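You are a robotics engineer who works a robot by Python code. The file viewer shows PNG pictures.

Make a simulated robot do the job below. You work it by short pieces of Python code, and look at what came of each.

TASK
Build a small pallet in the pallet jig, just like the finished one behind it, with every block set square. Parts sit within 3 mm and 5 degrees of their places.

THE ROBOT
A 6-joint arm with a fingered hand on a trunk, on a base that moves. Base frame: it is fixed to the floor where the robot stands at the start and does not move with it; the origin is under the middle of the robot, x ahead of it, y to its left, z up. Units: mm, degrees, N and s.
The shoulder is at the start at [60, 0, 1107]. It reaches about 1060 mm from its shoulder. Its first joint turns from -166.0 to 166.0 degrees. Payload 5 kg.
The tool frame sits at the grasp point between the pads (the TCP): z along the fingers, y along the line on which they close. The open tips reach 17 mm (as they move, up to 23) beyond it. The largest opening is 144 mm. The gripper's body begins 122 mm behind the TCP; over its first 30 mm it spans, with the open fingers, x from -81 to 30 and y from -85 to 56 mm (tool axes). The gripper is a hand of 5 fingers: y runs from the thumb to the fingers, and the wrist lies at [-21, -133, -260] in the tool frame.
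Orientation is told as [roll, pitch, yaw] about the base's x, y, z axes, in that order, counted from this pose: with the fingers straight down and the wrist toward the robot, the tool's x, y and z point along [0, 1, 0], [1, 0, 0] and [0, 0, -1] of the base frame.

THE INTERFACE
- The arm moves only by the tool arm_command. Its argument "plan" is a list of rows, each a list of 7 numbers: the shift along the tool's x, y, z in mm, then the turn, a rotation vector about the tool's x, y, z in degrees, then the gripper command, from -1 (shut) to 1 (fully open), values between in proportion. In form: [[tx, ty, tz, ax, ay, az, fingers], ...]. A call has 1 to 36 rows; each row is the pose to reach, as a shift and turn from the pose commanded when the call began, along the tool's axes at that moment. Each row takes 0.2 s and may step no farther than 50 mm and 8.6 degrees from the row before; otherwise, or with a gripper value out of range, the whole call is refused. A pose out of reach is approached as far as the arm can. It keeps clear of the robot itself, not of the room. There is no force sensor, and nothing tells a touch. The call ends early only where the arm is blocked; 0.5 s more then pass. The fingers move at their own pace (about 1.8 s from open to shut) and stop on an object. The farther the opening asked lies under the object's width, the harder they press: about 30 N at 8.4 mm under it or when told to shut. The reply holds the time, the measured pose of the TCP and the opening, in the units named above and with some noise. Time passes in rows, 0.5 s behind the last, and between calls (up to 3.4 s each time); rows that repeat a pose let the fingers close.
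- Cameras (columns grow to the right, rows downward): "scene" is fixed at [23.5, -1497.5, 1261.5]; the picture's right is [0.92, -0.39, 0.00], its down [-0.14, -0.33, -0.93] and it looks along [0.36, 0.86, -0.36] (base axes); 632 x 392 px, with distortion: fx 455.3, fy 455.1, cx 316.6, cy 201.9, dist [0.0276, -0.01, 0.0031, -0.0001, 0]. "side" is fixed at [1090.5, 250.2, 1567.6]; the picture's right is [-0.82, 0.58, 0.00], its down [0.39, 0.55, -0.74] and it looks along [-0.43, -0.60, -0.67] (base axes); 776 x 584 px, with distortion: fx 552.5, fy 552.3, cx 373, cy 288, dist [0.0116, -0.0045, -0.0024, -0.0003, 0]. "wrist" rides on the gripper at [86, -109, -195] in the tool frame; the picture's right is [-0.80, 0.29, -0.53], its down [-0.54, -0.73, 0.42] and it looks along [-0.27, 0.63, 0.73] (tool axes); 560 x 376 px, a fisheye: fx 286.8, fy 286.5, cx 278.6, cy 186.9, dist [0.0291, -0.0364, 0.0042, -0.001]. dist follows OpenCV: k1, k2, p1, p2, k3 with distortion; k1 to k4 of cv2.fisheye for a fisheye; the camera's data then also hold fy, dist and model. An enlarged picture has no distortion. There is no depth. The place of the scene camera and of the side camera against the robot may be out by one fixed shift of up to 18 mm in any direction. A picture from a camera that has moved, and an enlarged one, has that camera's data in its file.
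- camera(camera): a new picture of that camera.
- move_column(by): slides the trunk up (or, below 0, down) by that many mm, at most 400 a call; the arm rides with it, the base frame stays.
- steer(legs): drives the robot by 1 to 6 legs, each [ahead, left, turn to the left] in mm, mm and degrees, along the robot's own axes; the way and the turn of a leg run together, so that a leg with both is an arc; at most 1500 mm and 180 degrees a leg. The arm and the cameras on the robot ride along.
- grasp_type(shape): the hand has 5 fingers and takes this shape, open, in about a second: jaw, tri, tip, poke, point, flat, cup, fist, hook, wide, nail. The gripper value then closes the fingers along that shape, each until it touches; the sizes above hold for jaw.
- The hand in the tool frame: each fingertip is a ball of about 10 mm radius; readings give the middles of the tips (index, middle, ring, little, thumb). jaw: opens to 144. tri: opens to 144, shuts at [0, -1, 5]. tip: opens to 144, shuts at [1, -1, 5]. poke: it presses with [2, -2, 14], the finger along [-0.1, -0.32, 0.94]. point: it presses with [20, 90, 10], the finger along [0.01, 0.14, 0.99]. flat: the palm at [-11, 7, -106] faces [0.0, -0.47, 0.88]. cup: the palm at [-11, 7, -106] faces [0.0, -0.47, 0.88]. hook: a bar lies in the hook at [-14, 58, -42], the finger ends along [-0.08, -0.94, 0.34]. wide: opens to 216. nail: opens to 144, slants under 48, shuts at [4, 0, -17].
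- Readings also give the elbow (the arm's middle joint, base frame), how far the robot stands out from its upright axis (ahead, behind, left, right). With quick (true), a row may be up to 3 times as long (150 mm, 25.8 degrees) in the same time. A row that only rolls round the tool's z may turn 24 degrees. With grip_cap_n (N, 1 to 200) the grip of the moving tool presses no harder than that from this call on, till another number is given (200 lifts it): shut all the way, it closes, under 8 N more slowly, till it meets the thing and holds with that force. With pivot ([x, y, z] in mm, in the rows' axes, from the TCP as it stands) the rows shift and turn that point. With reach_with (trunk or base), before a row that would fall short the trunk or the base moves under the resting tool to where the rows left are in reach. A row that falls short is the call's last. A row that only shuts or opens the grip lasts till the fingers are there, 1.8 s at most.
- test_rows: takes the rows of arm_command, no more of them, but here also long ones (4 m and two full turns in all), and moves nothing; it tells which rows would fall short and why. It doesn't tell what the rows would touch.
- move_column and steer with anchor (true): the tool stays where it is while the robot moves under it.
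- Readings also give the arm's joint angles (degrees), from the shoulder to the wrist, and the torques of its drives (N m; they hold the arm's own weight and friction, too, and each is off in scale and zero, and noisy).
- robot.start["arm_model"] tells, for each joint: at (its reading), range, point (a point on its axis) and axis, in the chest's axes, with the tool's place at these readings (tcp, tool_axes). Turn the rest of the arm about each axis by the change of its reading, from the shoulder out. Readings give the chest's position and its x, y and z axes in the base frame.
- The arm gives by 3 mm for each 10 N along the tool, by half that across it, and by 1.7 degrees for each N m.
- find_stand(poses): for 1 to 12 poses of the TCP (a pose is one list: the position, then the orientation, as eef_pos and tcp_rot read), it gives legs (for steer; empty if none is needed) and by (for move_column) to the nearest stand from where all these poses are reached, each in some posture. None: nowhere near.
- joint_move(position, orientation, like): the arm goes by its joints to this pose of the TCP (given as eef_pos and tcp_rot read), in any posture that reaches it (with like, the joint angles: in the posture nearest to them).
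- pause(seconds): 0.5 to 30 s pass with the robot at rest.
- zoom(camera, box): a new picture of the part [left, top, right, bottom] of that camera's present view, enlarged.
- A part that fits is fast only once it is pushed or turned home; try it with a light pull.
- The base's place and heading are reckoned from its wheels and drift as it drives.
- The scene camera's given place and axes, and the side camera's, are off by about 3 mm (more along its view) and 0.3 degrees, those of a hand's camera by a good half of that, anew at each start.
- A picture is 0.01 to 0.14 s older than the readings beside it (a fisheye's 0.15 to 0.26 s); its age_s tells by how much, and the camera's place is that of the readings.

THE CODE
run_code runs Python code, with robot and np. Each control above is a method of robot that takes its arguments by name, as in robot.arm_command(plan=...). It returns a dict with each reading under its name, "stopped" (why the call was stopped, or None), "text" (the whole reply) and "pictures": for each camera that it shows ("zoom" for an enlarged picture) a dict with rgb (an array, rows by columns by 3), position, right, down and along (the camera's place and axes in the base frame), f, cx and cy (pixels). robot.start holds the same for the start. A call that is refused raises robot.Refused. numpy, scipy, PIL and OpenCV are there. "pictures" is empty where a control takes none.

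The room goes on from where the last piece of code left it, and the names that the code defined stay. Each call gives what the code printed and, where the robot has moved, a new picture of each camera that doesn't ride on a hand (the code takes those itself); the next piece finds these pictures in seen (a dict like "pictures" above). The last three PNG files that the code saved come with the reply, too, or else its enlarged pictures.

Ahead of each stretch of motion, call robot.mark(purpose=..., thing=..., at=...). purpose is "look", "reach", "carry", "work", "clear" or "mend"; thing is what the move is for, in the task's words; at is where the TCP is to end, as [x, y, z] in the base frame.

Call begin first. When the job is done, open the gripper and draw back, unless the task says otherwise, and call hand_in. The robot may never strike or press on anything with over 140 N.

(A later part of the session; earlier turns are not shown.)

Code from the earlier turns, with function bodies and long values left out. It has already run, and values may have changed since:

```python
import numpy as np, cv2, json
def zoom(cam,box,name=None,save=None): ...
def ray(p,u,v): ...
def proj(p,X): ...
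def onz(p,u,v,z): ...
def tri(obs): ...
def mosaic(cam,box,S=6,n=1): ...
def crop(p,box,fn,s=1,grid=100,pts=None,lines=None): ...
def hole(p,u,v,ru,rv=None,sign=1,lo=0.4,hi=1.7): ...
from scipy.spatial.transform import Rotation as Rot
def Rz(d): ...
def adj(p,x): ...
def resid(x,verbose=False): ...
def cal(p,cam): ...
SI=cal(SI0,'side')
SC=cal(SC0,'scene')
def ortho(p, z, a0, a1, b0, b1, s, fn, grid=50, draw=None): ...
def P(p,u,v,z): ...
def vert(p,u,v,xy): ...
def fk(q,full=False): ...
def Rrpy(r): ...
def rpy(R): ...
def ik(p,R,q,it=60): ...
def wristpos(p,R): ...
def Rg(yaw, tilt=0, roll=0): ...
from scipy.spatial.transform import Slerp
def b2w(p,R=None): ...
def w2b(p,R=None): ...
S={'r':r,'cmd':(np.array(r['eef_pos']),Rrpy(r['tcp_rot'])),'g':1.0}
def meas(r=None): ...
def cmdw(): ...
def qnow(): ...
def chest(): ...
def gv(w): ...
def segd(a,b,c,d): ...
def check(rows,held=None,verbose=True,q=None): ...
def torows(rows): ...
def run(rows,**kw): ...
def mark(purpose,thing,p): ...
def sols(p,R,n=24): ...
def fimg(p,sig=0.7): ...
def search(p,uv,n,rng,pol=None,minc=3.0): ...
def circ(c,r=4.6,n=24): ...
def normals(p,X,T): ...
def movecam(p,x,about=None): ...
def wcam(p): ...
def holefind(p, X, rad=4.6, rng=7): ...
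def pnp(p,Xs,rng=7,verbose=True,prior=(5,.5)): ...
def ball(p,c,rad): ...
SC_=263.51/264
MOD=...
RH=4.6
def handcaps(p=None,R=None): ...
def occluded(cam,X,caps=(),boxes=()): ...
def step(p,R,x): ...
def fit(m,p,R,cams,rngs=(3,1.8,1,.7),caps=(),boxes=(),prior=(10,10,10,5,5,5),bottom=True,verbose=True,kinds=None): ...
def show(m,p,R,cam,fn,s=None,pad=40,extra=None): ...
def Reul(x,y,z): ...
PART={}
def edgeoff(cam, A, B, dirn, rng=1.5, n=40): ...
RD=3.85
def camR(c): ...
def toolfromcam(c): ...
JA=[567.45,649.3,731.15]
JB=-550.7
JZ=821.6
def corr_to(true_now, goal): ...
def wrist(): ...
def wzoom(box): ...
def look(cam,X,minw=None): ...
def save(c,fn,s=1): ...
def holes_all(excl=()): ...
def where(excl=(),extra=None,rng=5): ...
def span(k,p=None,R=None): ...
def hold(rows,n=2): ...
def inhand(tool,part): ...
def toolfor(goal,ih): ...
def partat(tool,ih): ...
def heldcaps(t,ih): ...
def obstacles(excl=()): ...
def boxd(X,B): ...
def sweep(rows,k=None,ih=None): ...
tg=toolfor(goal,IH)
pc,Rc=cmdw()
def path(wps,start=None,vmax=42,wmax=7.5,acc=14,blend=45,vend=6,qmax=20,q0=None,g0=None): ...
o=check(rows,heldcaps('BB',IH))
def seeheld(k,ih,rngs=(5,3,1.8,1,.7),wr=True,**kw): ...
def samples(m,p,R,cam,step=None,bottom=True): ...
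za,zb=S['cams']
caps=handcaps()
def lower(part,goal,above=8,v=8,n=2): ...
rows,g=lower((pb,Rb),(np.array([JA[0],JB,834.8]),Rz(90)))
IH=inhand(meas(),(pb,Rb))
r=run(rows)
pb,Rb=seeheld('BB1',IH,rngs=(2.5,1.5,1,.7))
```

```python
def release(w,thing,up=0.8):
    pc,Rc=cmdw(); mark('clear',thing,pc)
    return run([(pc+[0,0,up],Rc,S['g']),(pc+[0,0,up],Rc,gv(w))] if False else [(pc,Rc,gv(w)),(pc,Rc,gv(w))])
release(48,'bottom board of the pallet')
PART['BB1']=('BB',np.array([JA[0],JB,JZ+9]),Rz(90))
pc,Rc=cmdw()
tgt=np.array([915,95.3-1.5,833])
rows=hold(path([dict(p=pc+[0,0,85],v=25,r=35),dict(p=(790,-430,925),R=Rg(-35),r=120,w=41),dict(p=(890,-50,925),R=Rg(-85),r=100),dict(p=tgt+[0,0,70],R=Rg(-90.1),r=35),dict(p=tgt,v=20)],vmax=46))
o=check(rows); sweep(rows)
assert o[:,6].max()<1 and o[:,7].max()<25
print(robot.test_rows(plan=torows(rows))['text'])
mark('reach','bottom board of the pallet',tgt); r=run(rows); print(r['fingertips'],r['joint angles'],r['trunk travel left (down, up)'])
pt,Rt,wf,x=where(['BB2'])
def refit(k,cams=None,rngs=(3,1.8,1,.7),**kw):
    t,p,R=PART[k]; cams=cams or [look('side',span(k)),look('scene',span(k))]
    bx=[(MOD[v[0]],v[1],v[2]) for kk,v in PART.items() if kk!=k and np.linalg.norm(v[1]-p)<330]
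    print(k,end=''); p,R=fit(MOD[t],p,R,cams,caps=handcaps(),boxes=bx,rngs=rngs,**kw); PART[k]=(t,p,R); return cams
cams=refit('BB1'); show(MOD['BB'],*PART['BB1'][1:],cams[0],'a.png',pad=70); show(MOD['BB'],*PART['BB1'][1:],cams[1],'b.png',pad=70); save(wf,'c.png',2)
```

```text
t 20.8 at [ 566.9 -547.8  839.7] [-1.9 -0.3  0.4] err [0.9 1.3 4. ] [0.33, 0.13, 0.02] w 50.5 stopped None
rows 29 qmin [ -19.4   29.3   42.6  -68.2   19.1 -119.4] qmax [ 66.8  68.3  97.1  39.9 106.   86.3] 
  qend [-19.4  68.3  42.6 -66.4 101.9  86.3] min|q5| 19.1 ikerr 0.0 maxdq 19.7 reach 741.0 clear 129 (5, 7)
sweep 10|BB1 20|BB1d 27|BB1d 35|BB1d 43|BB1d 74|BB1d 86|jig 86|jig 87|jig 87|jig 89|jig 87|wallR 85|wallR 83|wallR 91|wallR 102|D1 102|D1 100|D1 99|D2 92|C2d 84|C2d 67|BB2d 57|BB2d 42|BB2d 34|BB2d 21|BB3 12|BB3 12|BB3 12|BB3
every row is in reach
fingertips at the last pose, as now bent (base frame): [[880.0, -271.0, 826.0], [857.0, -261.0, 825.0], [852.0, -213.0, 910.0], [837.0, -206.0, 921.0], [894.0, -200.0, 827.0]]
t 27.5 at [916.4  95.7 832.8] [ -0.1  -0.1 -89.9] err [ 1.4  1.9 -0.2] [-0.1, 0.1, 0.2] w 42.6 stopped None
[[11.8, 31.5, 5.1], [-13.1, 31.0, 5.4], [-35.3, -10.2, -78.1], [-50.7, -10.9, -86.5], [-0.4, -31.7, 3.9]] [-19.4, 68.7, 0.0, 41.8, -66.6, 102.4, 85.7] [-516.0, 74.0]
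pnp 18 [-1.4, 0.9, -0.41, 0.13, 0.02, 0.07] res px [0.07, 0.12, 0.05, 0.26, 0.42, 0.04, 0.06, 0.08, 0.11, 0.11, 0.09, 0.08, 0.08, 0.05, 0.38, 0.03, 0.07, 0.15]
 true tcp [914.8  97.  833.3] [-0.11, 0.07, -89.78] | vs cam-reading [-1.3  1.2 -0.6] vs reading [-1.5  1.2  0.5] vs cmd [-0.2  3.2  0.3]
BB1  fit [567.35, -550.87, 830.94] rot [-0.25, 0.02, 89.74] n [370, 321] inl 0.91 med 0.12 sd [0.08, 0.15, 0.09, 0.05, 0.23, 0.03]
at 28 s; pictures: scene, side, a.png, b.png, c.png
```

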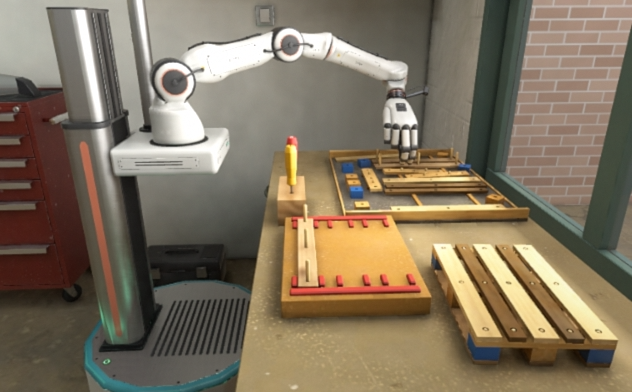

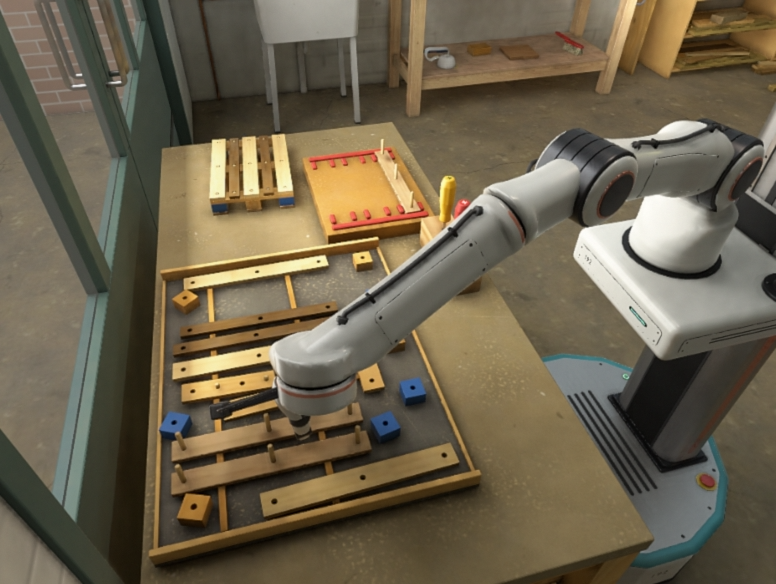

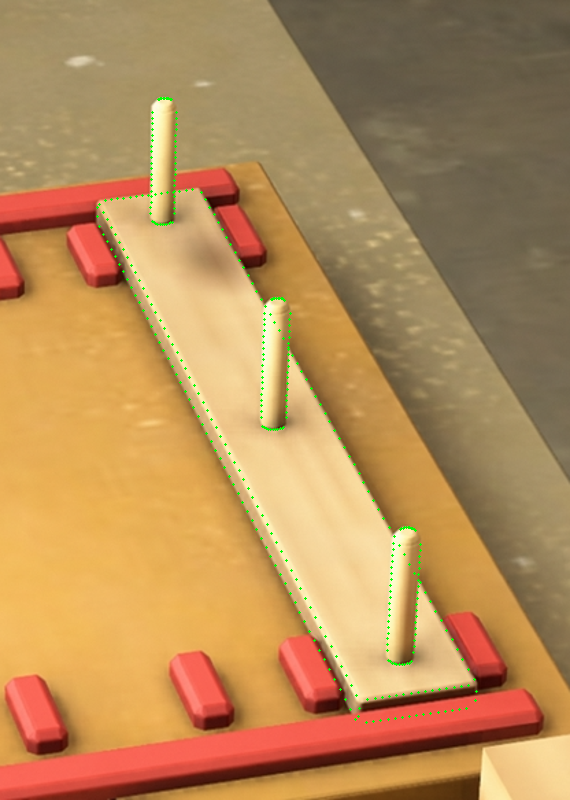

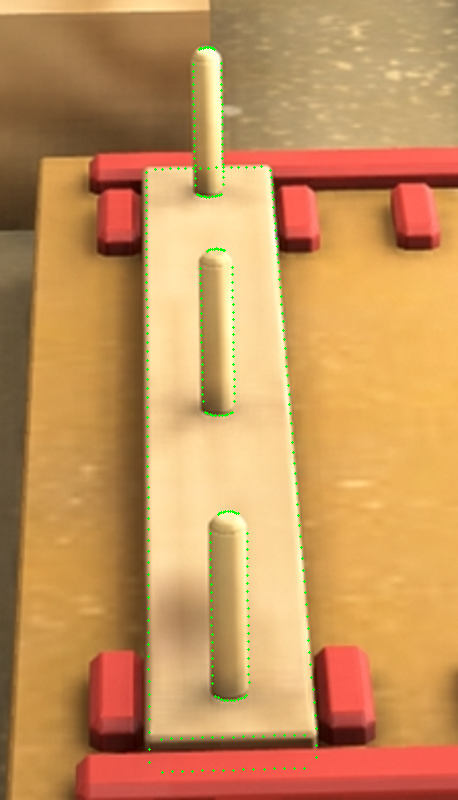

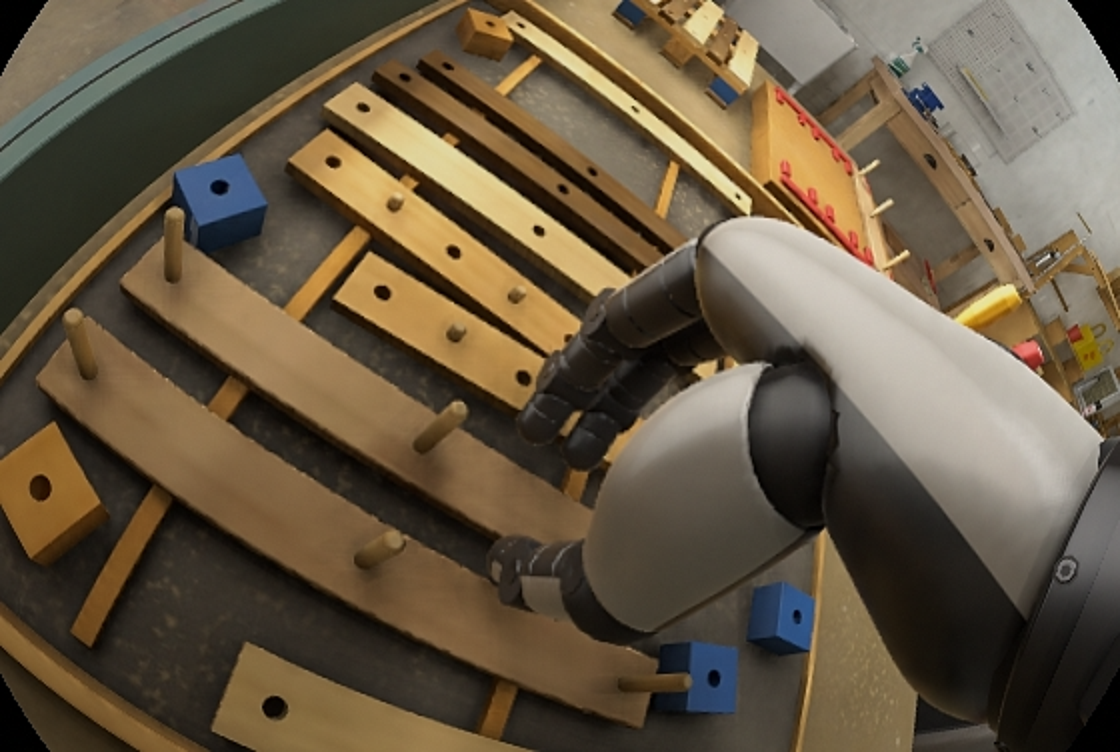

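```python
g=corr_to((pt,Rt),(np.array([915,92.3,811.8]),Rg(-90.1)))
rows=hold(path([dict(p=g[0]+[0,1.2,9],R=g[1],w=37.8,v=12,r=3),dict(p=g[0]+[0,1.2,3.5],v=5,r=1),dict(p=g[0],v=4)],vend=3,acc=6))
mark('reach','bottom board of the pallet',g[0]); r=run(rows); print(r['fingertips'])
pt,Rt,wf,x=where(['BB2','C2'])
def tipsrel(k,pt,Rt):
    t,p,R=PART[k]; T=pt+np.array(S['r']['fingertips'])@Rt.T; print(' tips in part frame',((T-p)@R)[[0,1,4]].round(1).tolist())
for k in ['BB2','BB3','C2']: refit(k,[wf] ,prior=(3,3,.3,.3,.3,1))
tipsrel('BB2',pt,Rt)
save(wzoom([215,175,345,325]),'c.png',1.3); save(look('side',[pt]),'a.png'); save(look('scene',[pt]),'b.png',1.3)
```

```text
t 29.2 at [915.3  90.1 814.6] [ -0.1  -0.3 -90.5] err [0.1 1.  3.1] [-0.22, 0.21, -0.08] w 39.2 stopped None
[[12.2, 29.0, 5.5], [-12.0, 27.6, 4.7], [-34.8, -10.6, -78.8], [-52.5, -10.8, -87.8], [0.2, -31.0, 3.5]]
pnp 13 [-3.22, -1.79, 0.09, 0.17, 0.07, 0.05] res px [0.01, 0.02, 0.28, 0.3, 0.11, 0.02, 0.07, 0.07, 0.09, 0.03, 0.33, 0.02, 0.12]
 true tcp [914.7  89.8 813.9] [-0.19, -0.13, -90.27] | vs cam-reading [-3.3 -1.3 -0.1] vs reading [-0.6 -0.3 -0.7] vs cmd [-0.5  0.7  2.4]
BB2  fit [965.87, 91.61, 809.22] rot [0.13, 0.05, 1.61] n [248] inl 0.94 med 0.10 sd [0.13, 0.39, 0.64, 0.47, 0.37, 0.23]
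BB3  fit [965.68, 151.01, 809.08] rot [-0.42, -0.05, -0.16] n [350] inl 0.84 med 0.14 sd [0.19, 0.16, 0.26, 0.45, 0.17, 0.07]
C2  fit [935.45, 31.92, 807.49] rot [-0.31, 2.75, 1.57] n [141] inl 0.96 med 0.08 sd [0.16, 0.8, 0.96, 0.67, 0.65, 0.54]
 tips in part frame [[-40.0, -29.7, -0.7], [-64.1, -27.5, 0.1], [-50.0, 30.6, 1.0]]
at 29 s; pictures: scene, side, c.png, a.png, b.png
```

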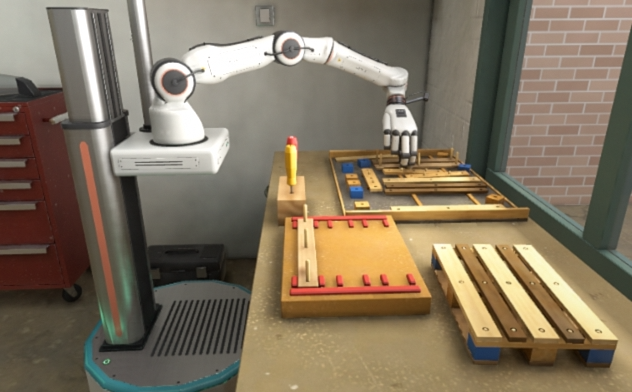

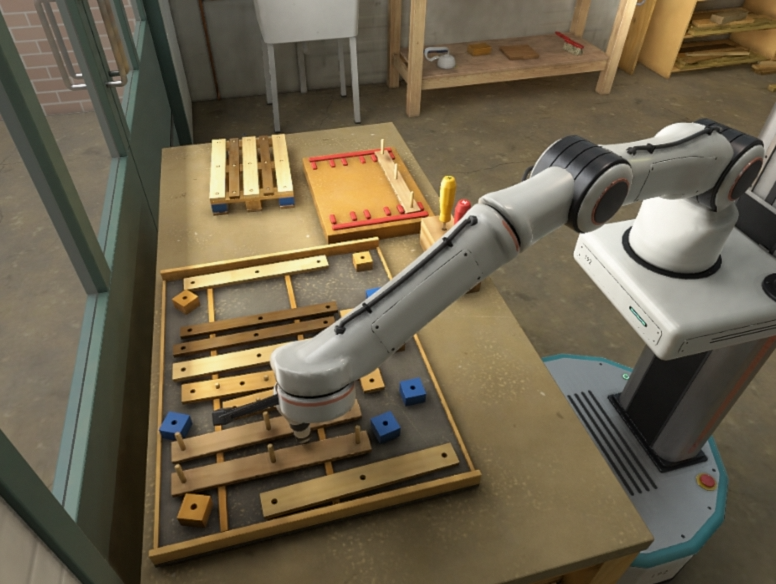

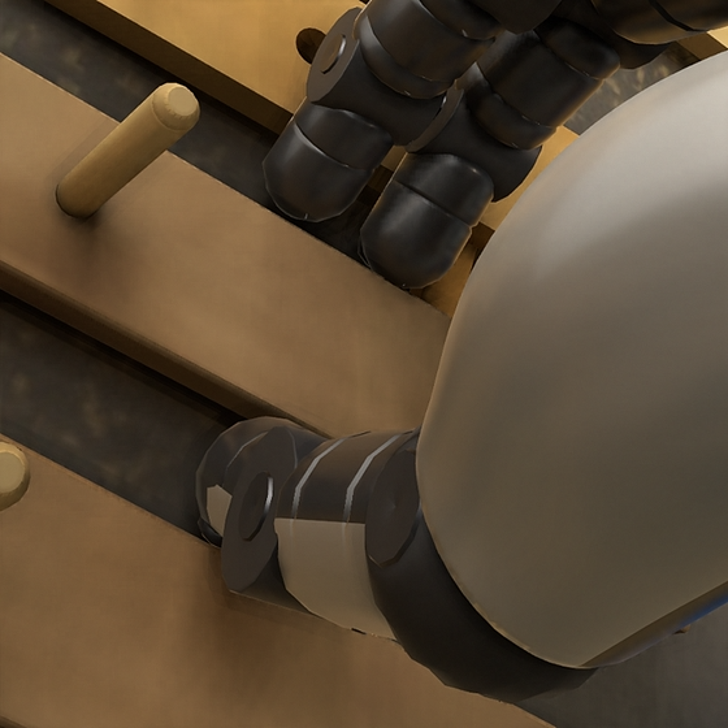

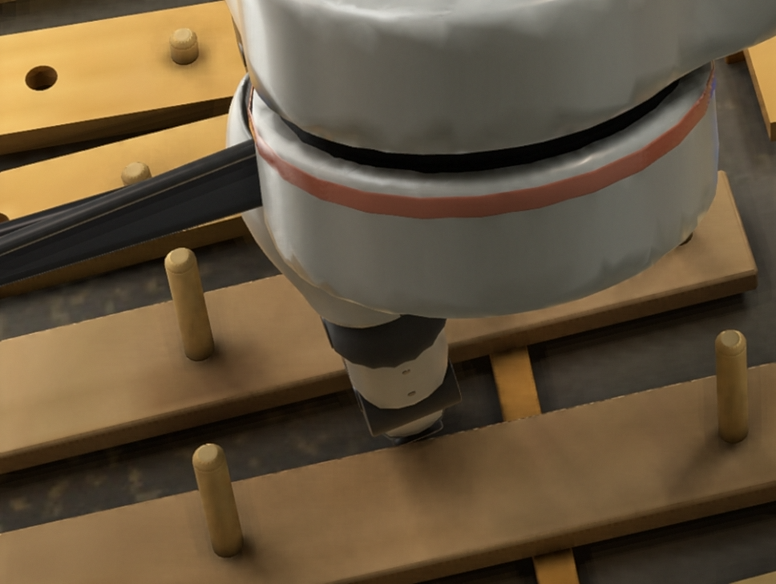

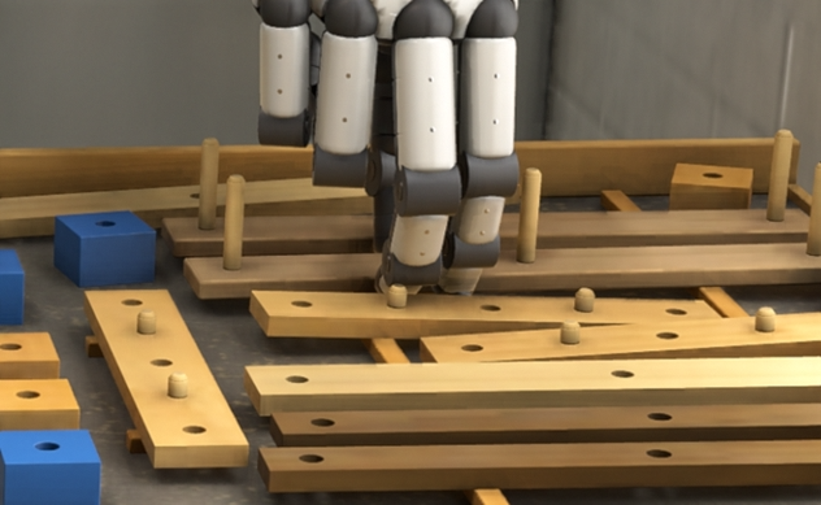

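```python
pc,Rc=cmdw(); pc=pc+[0,0.7,-0.3]
mark('reach','bottom board of the pallet',pc)
r=run([(pc,Rc,gv(34.5)),(pc,Rc,gv(34.5)),(pc,Rc,-1.),(pc,Rc,-1.)],grip_cap_n=16); print(r['fingertips'])
pt,Rt,wf,x=where(['BB2','C2'])
cams=[wf,look('side',span('BB2')),look('scene',span('BB2'))]
refit('BB2',cams); tipsrel('BB2',pt,Rt)
save(wzoom([215,175,345,325]),'c.png',1.3); show(MOD['BB'],*PART['BB2'][1:],cams[1],'a.png')
```

```text
t 30.7 at [915.8  90.3 813.1] [ -0.2  -0.1 -90.4] err [0.7 0.5 1.9] [-0.02, 0.31, 0.02] w 33.7 stopped None
[[12.1, 26.1, 5.2], [-13.7, 25.6, 4.9], [-36.3, -7.5, -92.1], [-51.4, -7.8, -99.0], [0.2, -25.1, 2.9]]
pnp 12 [-1.05, -0.19, 0.64, 0.04, 0.2, 0.07] res px [0.14, 0.29, 0.18, 0.18, 0.15, 0.07, 0.23, 0.11, 0.02, 0.04, 0.21, 0.21]
 true tcp [914.7  89.7 812.5] [-0.24, -0.01, -90.23] | vs cam-reading [-1.6 -0.2  0.9] vs reading [-1.2 -0.6 -0.6] vs cmd [-0.5 -0.1  1.3]
BB2  fit [966.24, 89.66, 809.16] rot [0.52, -0.05, 0.61] n [242, 292, 326] inl 0.92 med 0.14 sd [0.06, 0.12, 0.09, 0.31, 0.04, 0.06]
 tips in part frame [[-39.9, -25.7, -1.6], [-65.7, -24.8, -1.2], [-51.0, 25.7, 0.3]]
at 31 s; pictures: scene, side, c.png, a.png
```

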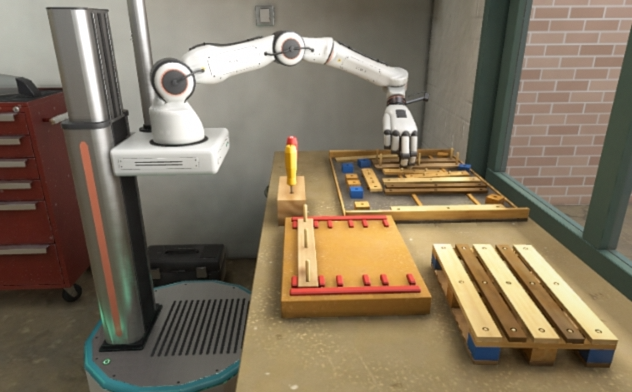

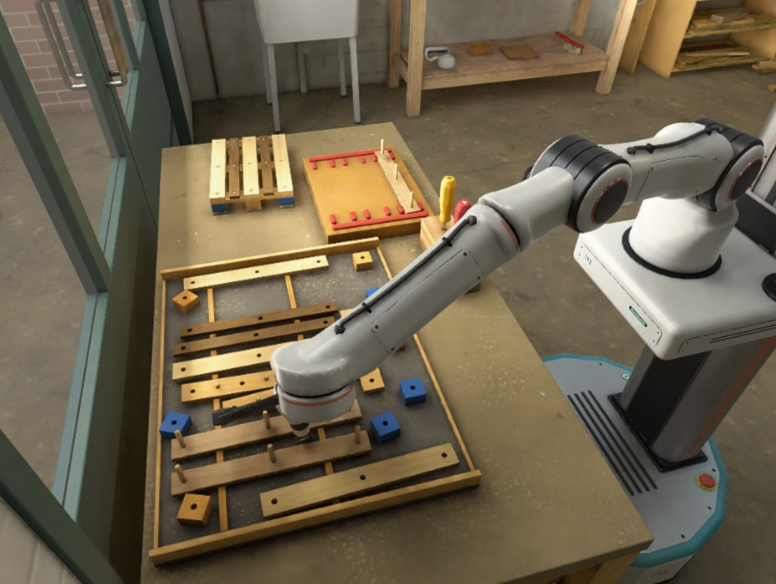

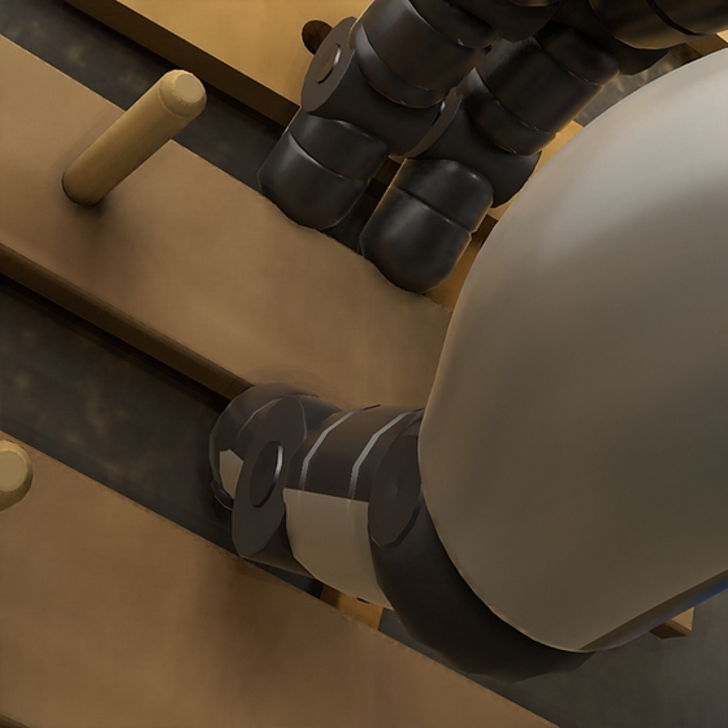

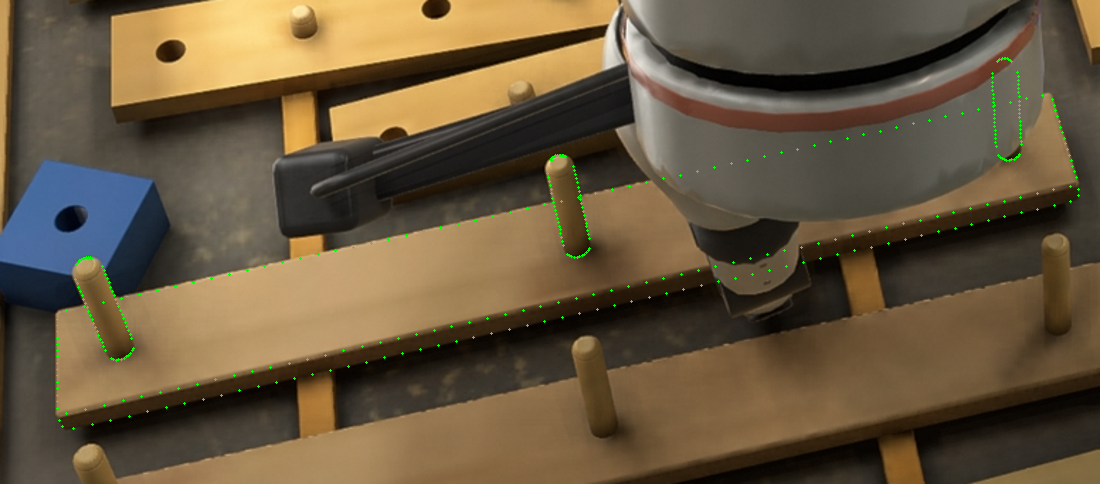

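```python
IH=inhand(meas(),PART['BB2'][1:]); IH0=IH
pc,Rc=cmdw(); rows=hold(path([dict(p=pc+[0,0,25],v=14)]),1)
mark('carry','bottom board of the pallet',rows[-1][0]); r=run(rows); print(r['fingertips'])
pb,Rb=seeheld('BB2',IH,rngs=(6,4,2.5,1.5,1,.7))
IH=inhand(meas(),(pb,Rb)); print(IH0[0],IH[0]); save(wzoom([215,175,345,325]),'c.png',1.3)
```

```text
t 31.9 at [915.2  89.8 837.7] [ -0.2  -0.1 -90.5] err [0.  0.  1.5] [-0.02, 0.31, -0.08] w 24.9 stopped None
[[12.8, 20.0, 4.6], [-13.3, 21.1, 3.6], [-34.9, -5.4, -91.9], [-51.6, -6.9, -100.1], [0.2, -19.0, 3.7]]
 expect [965.6  89.1 833.8] [0.52, -0.05, 0.51]
  fit [965.75, 91.37, 833.43] rot [2.73, -0.89, 0.8] n [125, 184] inl 0.80 med 0.19 sd [0.15, 0.32, 0.2, 0.7, 0.12, 0.15]
[50.4  0.3  3.8] [50.6 -2.   4.1]
at 32 s; pictures: scene, side, a.png, b.png, c.png
```

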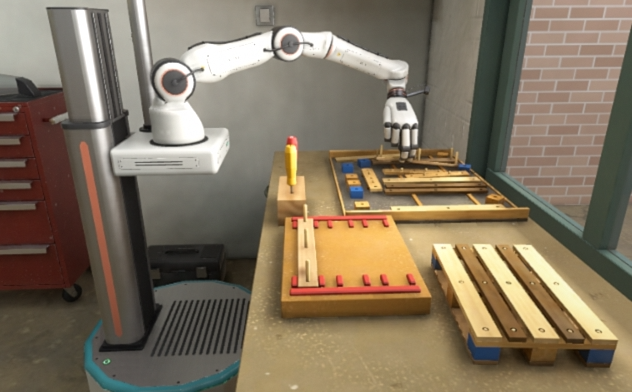

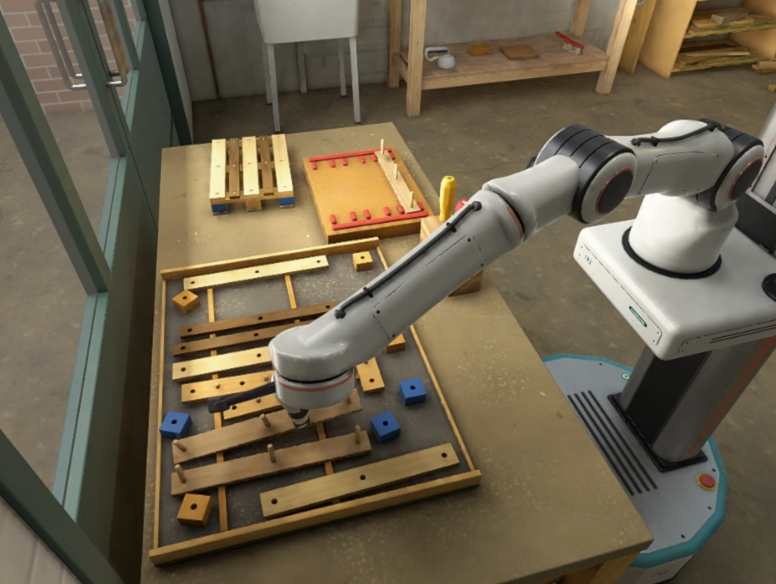

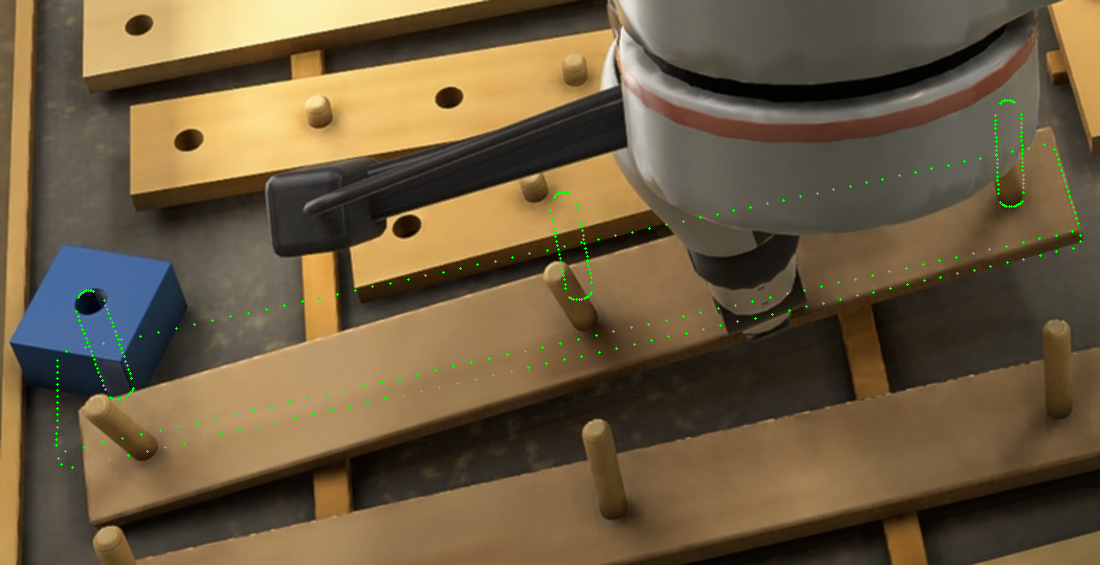

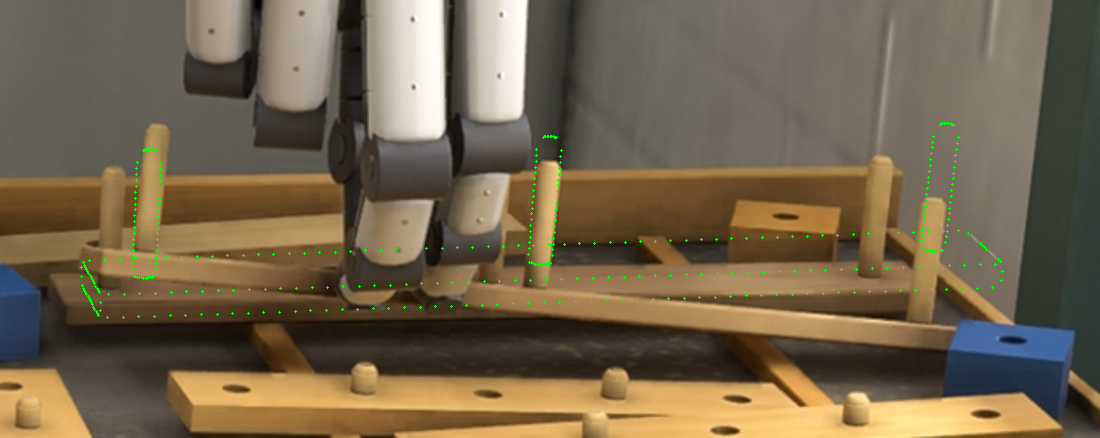

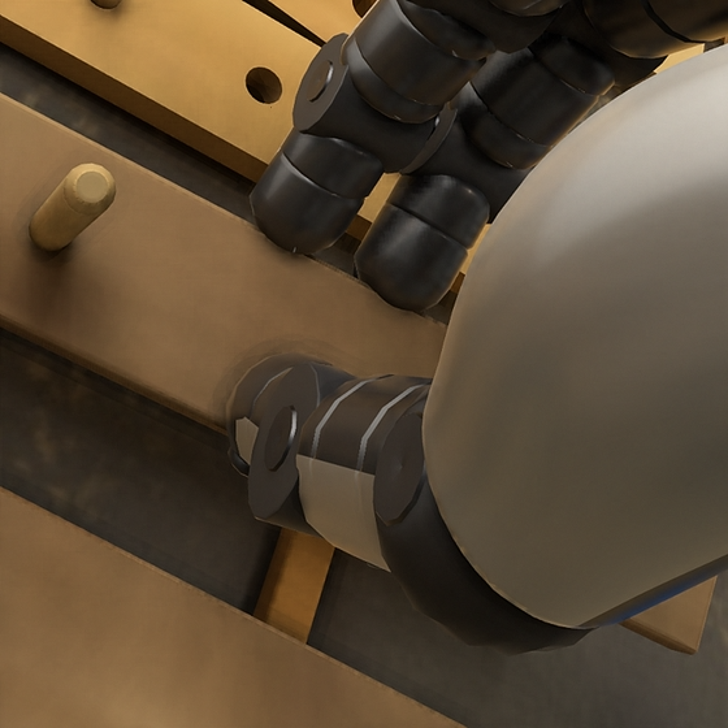

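```python
za,zb=S['cams']; ww=wrist(); pt,Rt,wf,x=where(['BB2'])
best=[]
for roll in (-10,-20,-30):
    R0g=Reul(roll,5.5,2); p0=np.array([964,97,823.])
    p,R=fit(MOD['BB'],p0,R0g,[za,zb],caps=handcaps(),rngs=(10,7,5,3,2,1,.7),prior=(20,20,20,20,10,10),boxes=[(MOD['K'],*PART['B4'][1:])]); best.append((p,R))
show(MOD['BB'],*best[1],za,'a.png'); show(MOD['BB'],*best[1],zb,'b.png'); save(ww,'c.png',2)
```

```text
pnp 18 [-2.7, -1.25, -0.01, 0.12, -0.05, 0.11] res px [0.05, 0.1, 0.13, 0.19, 0.27, 0.13, 0.06, 0.08, 0.15, 0.21, 0.12, 0.11, 1.24, 0.96, 0.4, 0.9, 0.03, 0.13]
 true tcp [914.3  89.5 836.7] [-0.24, 0.03, -90.25] | vs cam-reading [-2.3 -1.  -0.3] vs reading [-0.8 -0.3 -1. ] vs cmd [-0.8 -0.3  0.5]
  fit [965.92, 94.86, 823.16] rot [-15.13, 6.42, 0.61] n [316, 298] inl 0.87 med 0.15 sd [0.08, 0.15, 0.09, 0.36, 0.05, 0.07]
  fit [965.92, 94.86, 823.16] rot [-15.14, 6.42, 0.61] n [315, 300] inl 0.87 med 0.14 sd [0.08, 0.15, 0.09, 0.34, 0.05, 0.07]
  fit [965.92, 94.86, 823.16] rot [-15.14, 6.42, 0.61] n [315, 299] inl 0.87 med 0.14 sd [0.07, 0.15, 0.09, 0.34, 0.05, 0.07]
at 32 s; pictures: a.png, b.png, c.png
```

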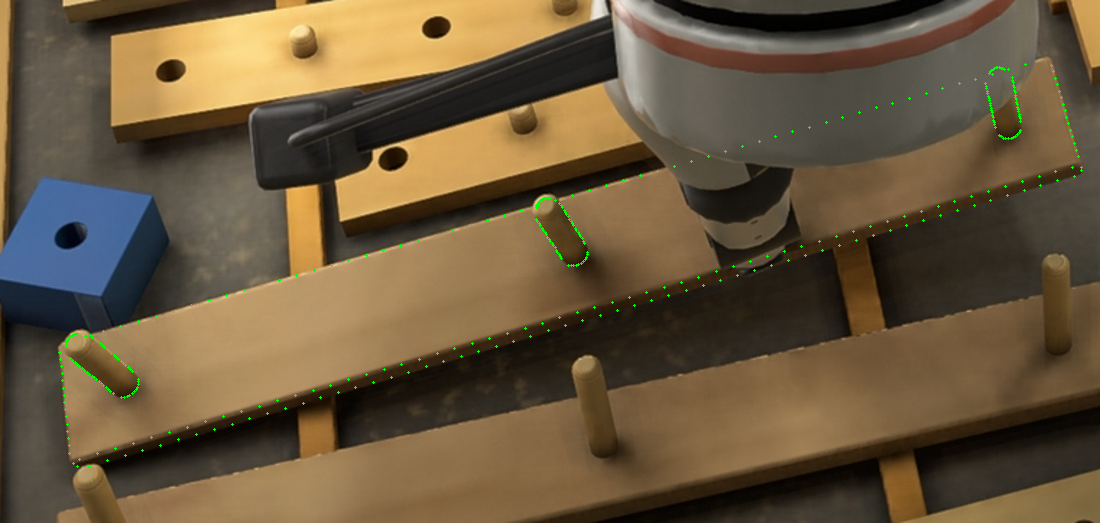

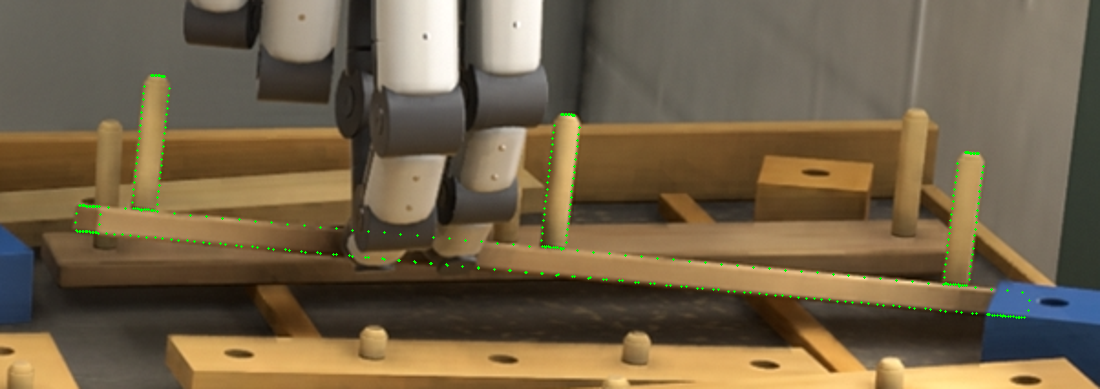

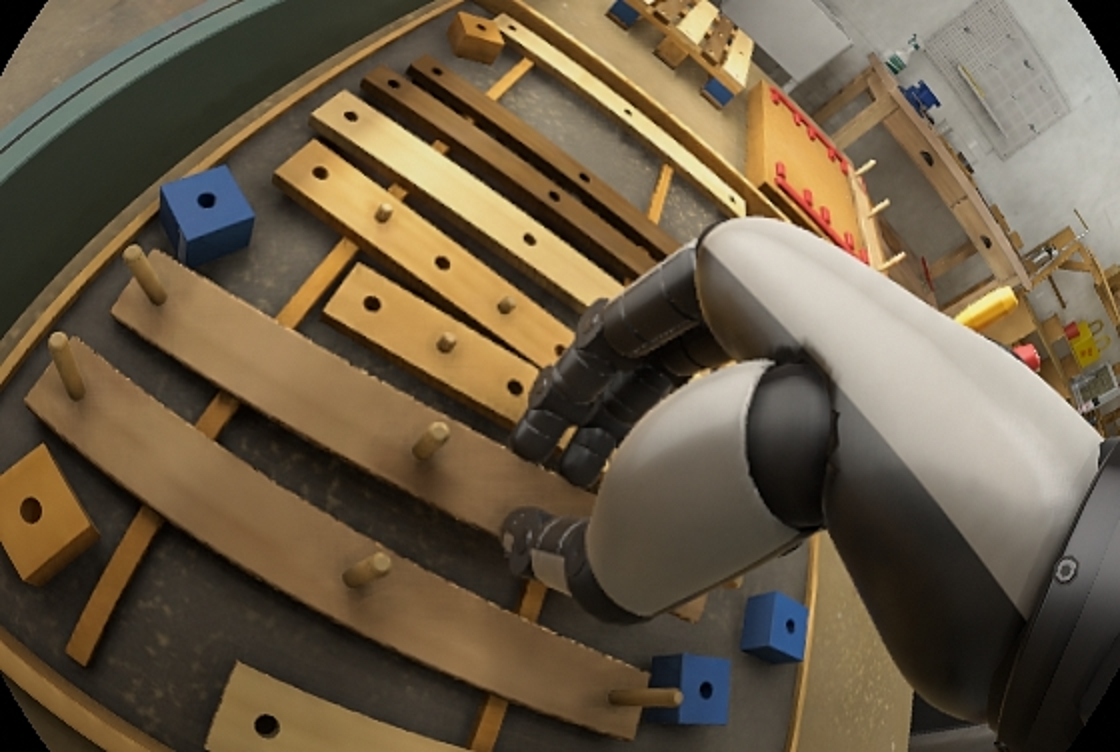

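```python
pc,Rc=cmdw(); g=pc+[0,1.5,-15]
rows=path([dict(p=g,v=8)],vend=4)+[(g,Rc,gv(41))]*3
mark('mend','bottom board of the pallet',g); r=run(rows); print(r['fingertips'])
pt,Rt,wf,x=where(['BB2','C2','B4'])
PART['BB2']=('BB',np.array([966,94,809.1]),Rz(.6))
cams=[wf,look('side',span('BB2')),look('scene',span('BB2'))]
refit('BB2',cams,rngs=(6,4,2.5,1.5,1,.7)); tipsrel('BB2',pt,Rt)
refit('C2',cams); refit('BB3',cams); refit('B4',cams)
save(wzoom([215,175,345,325]),'c.png',1.3); show(MOD['BB'],*PART['BB2'][1:],cams[1],'a.png')
```

```text
t 34.2 at [914.5  92.8 821.8] [ -0.3  -0.1 -90.4] err [-0.7  1.5  0.6] [-0.02, 0.41, 0.02] w 40.8 stopped None
[[11.5, 30.4, 4.2], [-11.6, 30.3, 4.9], [-35.3, -10.5, -79.0], [-50.8, -11.3, -87.5], [-0.3, -32.3, 4.4]]
pnp 12 [-2.27, -0.57, -0.11, 0.18, 0.05, 0.03] res px [0.44, 0.21, 0.37, 0.03, 0.07, 0.26, 0.09, 0.07, 0.05, 0.11, 0.28, 0.12]
 true tcp [913.7  91.7 821.3] [-0.2, 0.05, -90.27] | vs cam-reading [-2.4 -0.  -0.4] vs reading [-0.8 -1.1 -0.5] vs cmd [-1.5  0.4  0.1]
BB2  fit [965.53, 95.07, 809.02] rot [0.56, -0.06, 0.94] n [251, 310, 340] inl 0.92 med 0.13 sd [0.06, 0.11, 0.08, 0.29, 0.04, 0.05]
 tips in part frame [[-41.1, -33.1, 8.4], [-64.2, -32.5, 7.8], [-51.5, 29.9, 7.7]]
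C2  fit [935.47, 29.99, 806.87] rot [-0.02, 2.69, 1.75] n [155, 72, 246] inl 0.91 med 0.10 sd [0.1, 0.16, 0.08, 0.27, 0.07, 0.16]
BB3  fit [965.75, 151.07, 808.98] rot [0.13, -0.07, -0.12] n [352, 348, 239] inl 0.85 med 0.16 sd [0.06, 0.11, 0.12, 0.34, 0.05, 0.05]
B4  fit [1110.09, 47.01, 816.92] rot [0.41, 0.26, -25.17] n [139, 120, 118] inl 0.93 med 0.12 sd [0.09, 0.11, 0.1, 0.38, 0.41, 0.38]
at 34 s; pictures: scene, side, c.png, a.png
```

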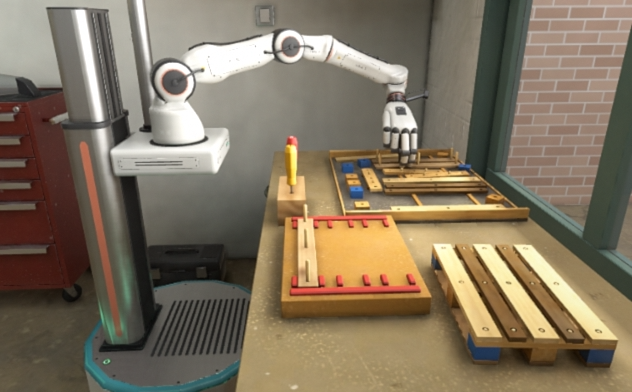

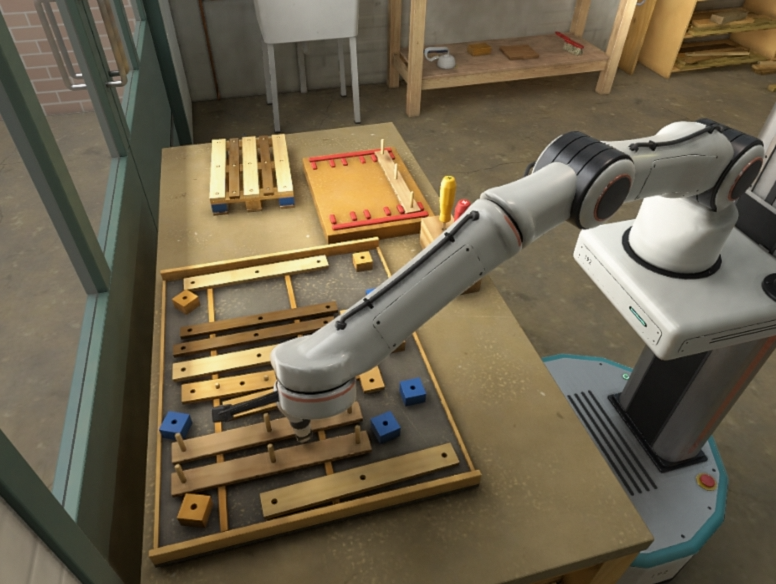

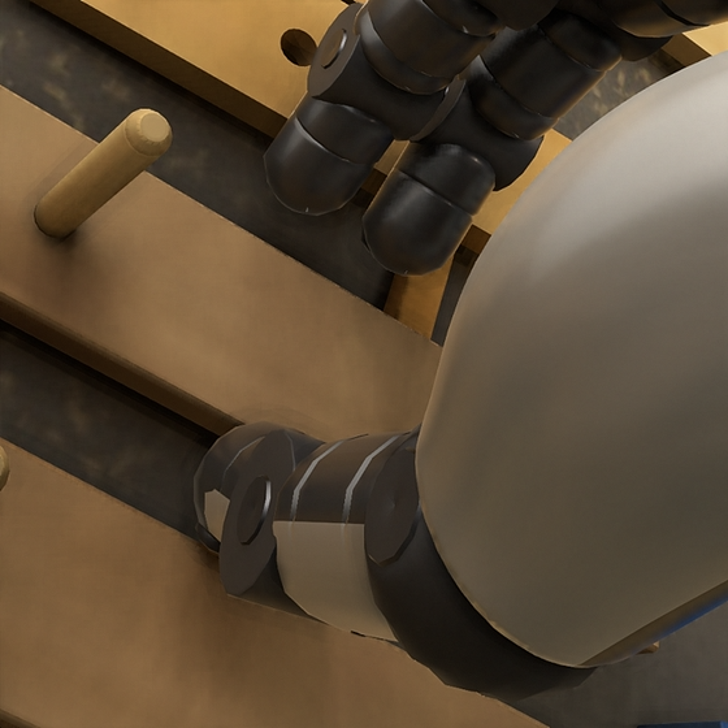

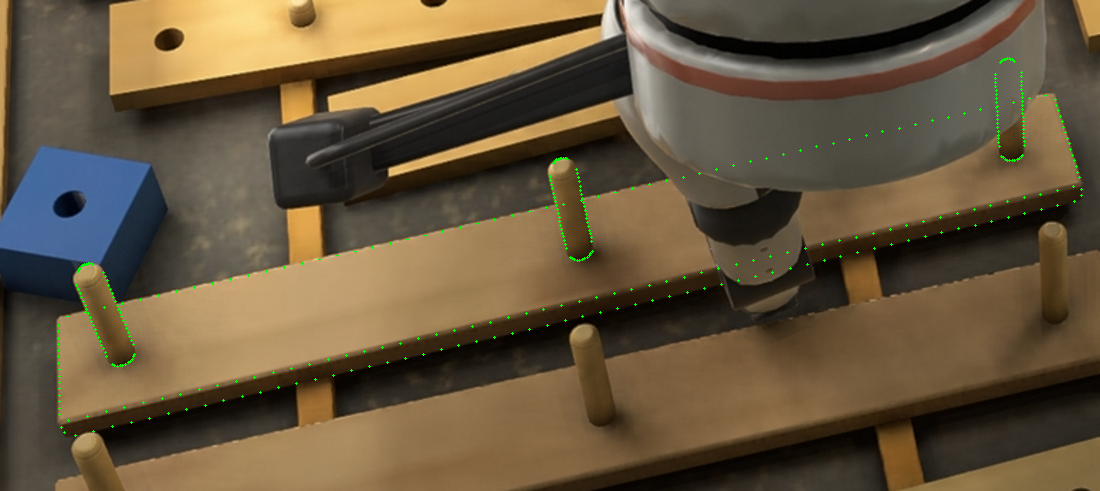

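```python
g=corr_to((pt,Rt),(np.array([917,90.7,809.8]),Rg(-89.5,1.5)))
rows=hold(path([dict(p=g[0]+[0,1,6.5],R=g[1],w=37.5,v=6,r=2),dict(p=g[0],v=4)],vend=3,acc=6))
mark('mend','bottom board of the pallet',g[0]); r=run(rows); print(r['fingertips'])
pt,Rt,wf,x=where(['BB2','C2'])
cams=[wf,look('side',span('BB2'))]
refit('BB2',cams,rngs=(5,3,1.5,1,.7)); tipsrel('BB2',pt,Rt)
save(wzoom([215,175,345,325]),'c.png',1.3)
```

```text
t 35.5 at [918.5  91.7 812.7] [  0.1  -1.7 -89.5] err [0.1 1.3 3. ] [-0.08, 0.22, 0.14] w 38.3 stopped None
[[11.5, 29.0, 5.0], [-12.0, 28.8, 5.1], [-36.3, -10.2, -79.2], [-50.8, -11.3, -87.5], [-0.8, -30.8, 3.7]]
pnp 13 [-2.71, -1.59, 1.36, 0.05, -0.02, 0.09] res px [0.31, 0.09, 0.23, 0.3, 0.11, 0.11, 0.14, 0.05, 0.1, 0.05, 0.42, 0.1, 0.09]
 true tcp [917.6  90.7 811. ] [-0.02, -1.52, -89.43] | vs cam-reading [-2.5 -1.5  1.2] vs reading [-1.  -0.9 -1.8] vs cmd [-0.9  0.4  1.2]
BB2  fit [965.66, 93.83, 809.48] rot [0.03, 0.13, 1.62] n [248, 241] inl 0.95 med 0.10 sd [0.08, 0.36, 0.54, 0.37, 0.27, 0.18]
 tips in part frame [[-37.2, -31.1, -2.8], [-60.7, -30.5, -3.0], [-48.4, 28.9, -3.2]]
at 36 s; pictures: scene, side, c.png
```

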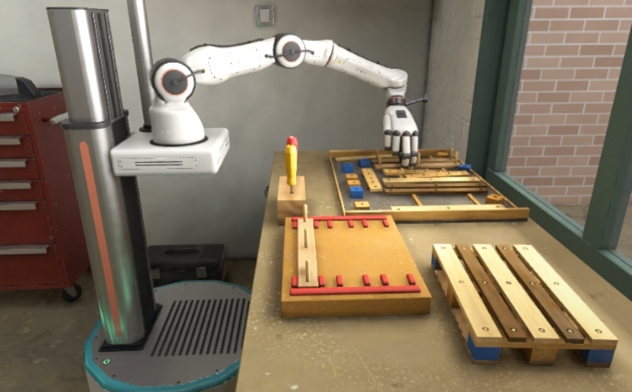

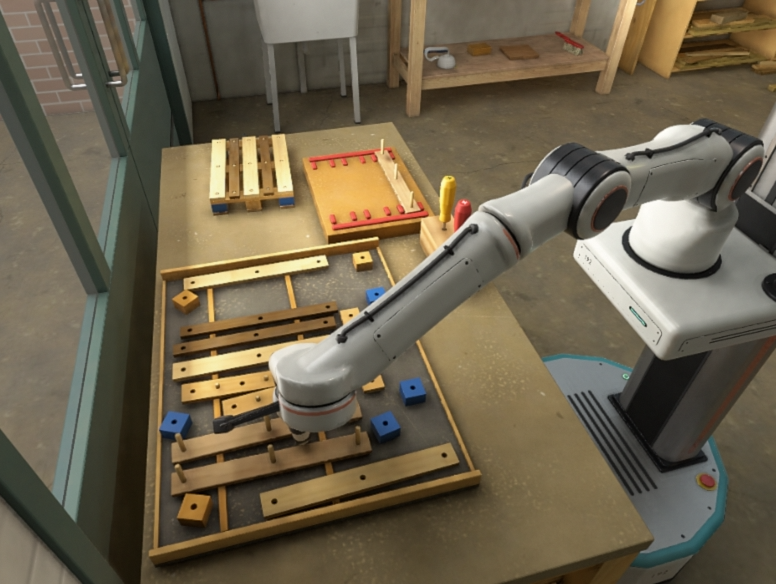

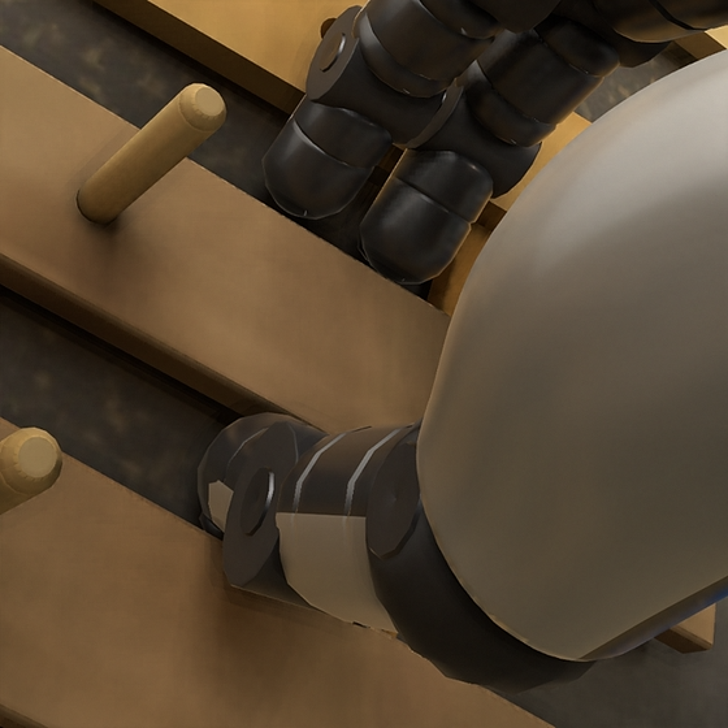

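```python
pc,Rc=cmdw(); pc=pc+[0,-1.3,-0.3]
mark('mend','bottom board of the pallet',pc)
r=run([(pc,Rc,S['g']),(pc,Rc,S['g']),(pc,Rc,-1.),(pc,Rc,-1.)],grip_cap_n=14); print(r['fingertips'])
pt,Rt,wf,x=where(['BB2','C2'])
cams=[wf,look('side',span('BB2')),look('scene',span('BB2'))]
refit('BB2',cams,rngs=(5,3,1.5,1,.7)); tipsrel('BB2',pt,Rt)
save(wzoom([215,175,345,325]),'c.png',1.3)
```

```text
t 37.3 at [919.1  90.  810.5] [  0.1  -1.6 -89.5] err [0.6 1.  1.1] [0.02, 0.22, 0.14] w 32.1 stopped None
[[11.7, 25.4, 4.5], [-13.1, 24.9, 6.2], [-35.6, -10.2, -83.9], [-51.4, -9.8, -92.1], [-0.2, -26.9, 4.0]]
pnp 13 [-1.56, -1.09, -1.65, 0.24, 0.09, 0.01] res px [0.03, 0.07, 0.12, 0.13, 0.15, 0.18, 0.06, 0.1, 0.11, 0.3, 0.08, 0.27, 0.13]
 true tcp [917.4  89.5 809.9] [-0.1, -1.39, -89.46] | vs cam-reading [-1.8 -0.3 -2. ] vs reading [-1.6 -0.5 -0.6] vs cmd [-1.1  0.5  0.5]
BB2  fit [965.84, 90.57, 809.38] rot [1.3, -0.03, 1.71] n [242, 242, 324] inl 0.91 med 0.14 sd [0.07, 0.15, 0.1, 0.41, 0.05, 0.1]
 tips in part frame [[-37.3, -25.4, -2.8], [-62.0, -24.5, -4.4], [-48.1, 27.1, -4.7]]
at 37 s; pictures: scene, side, c.png
```

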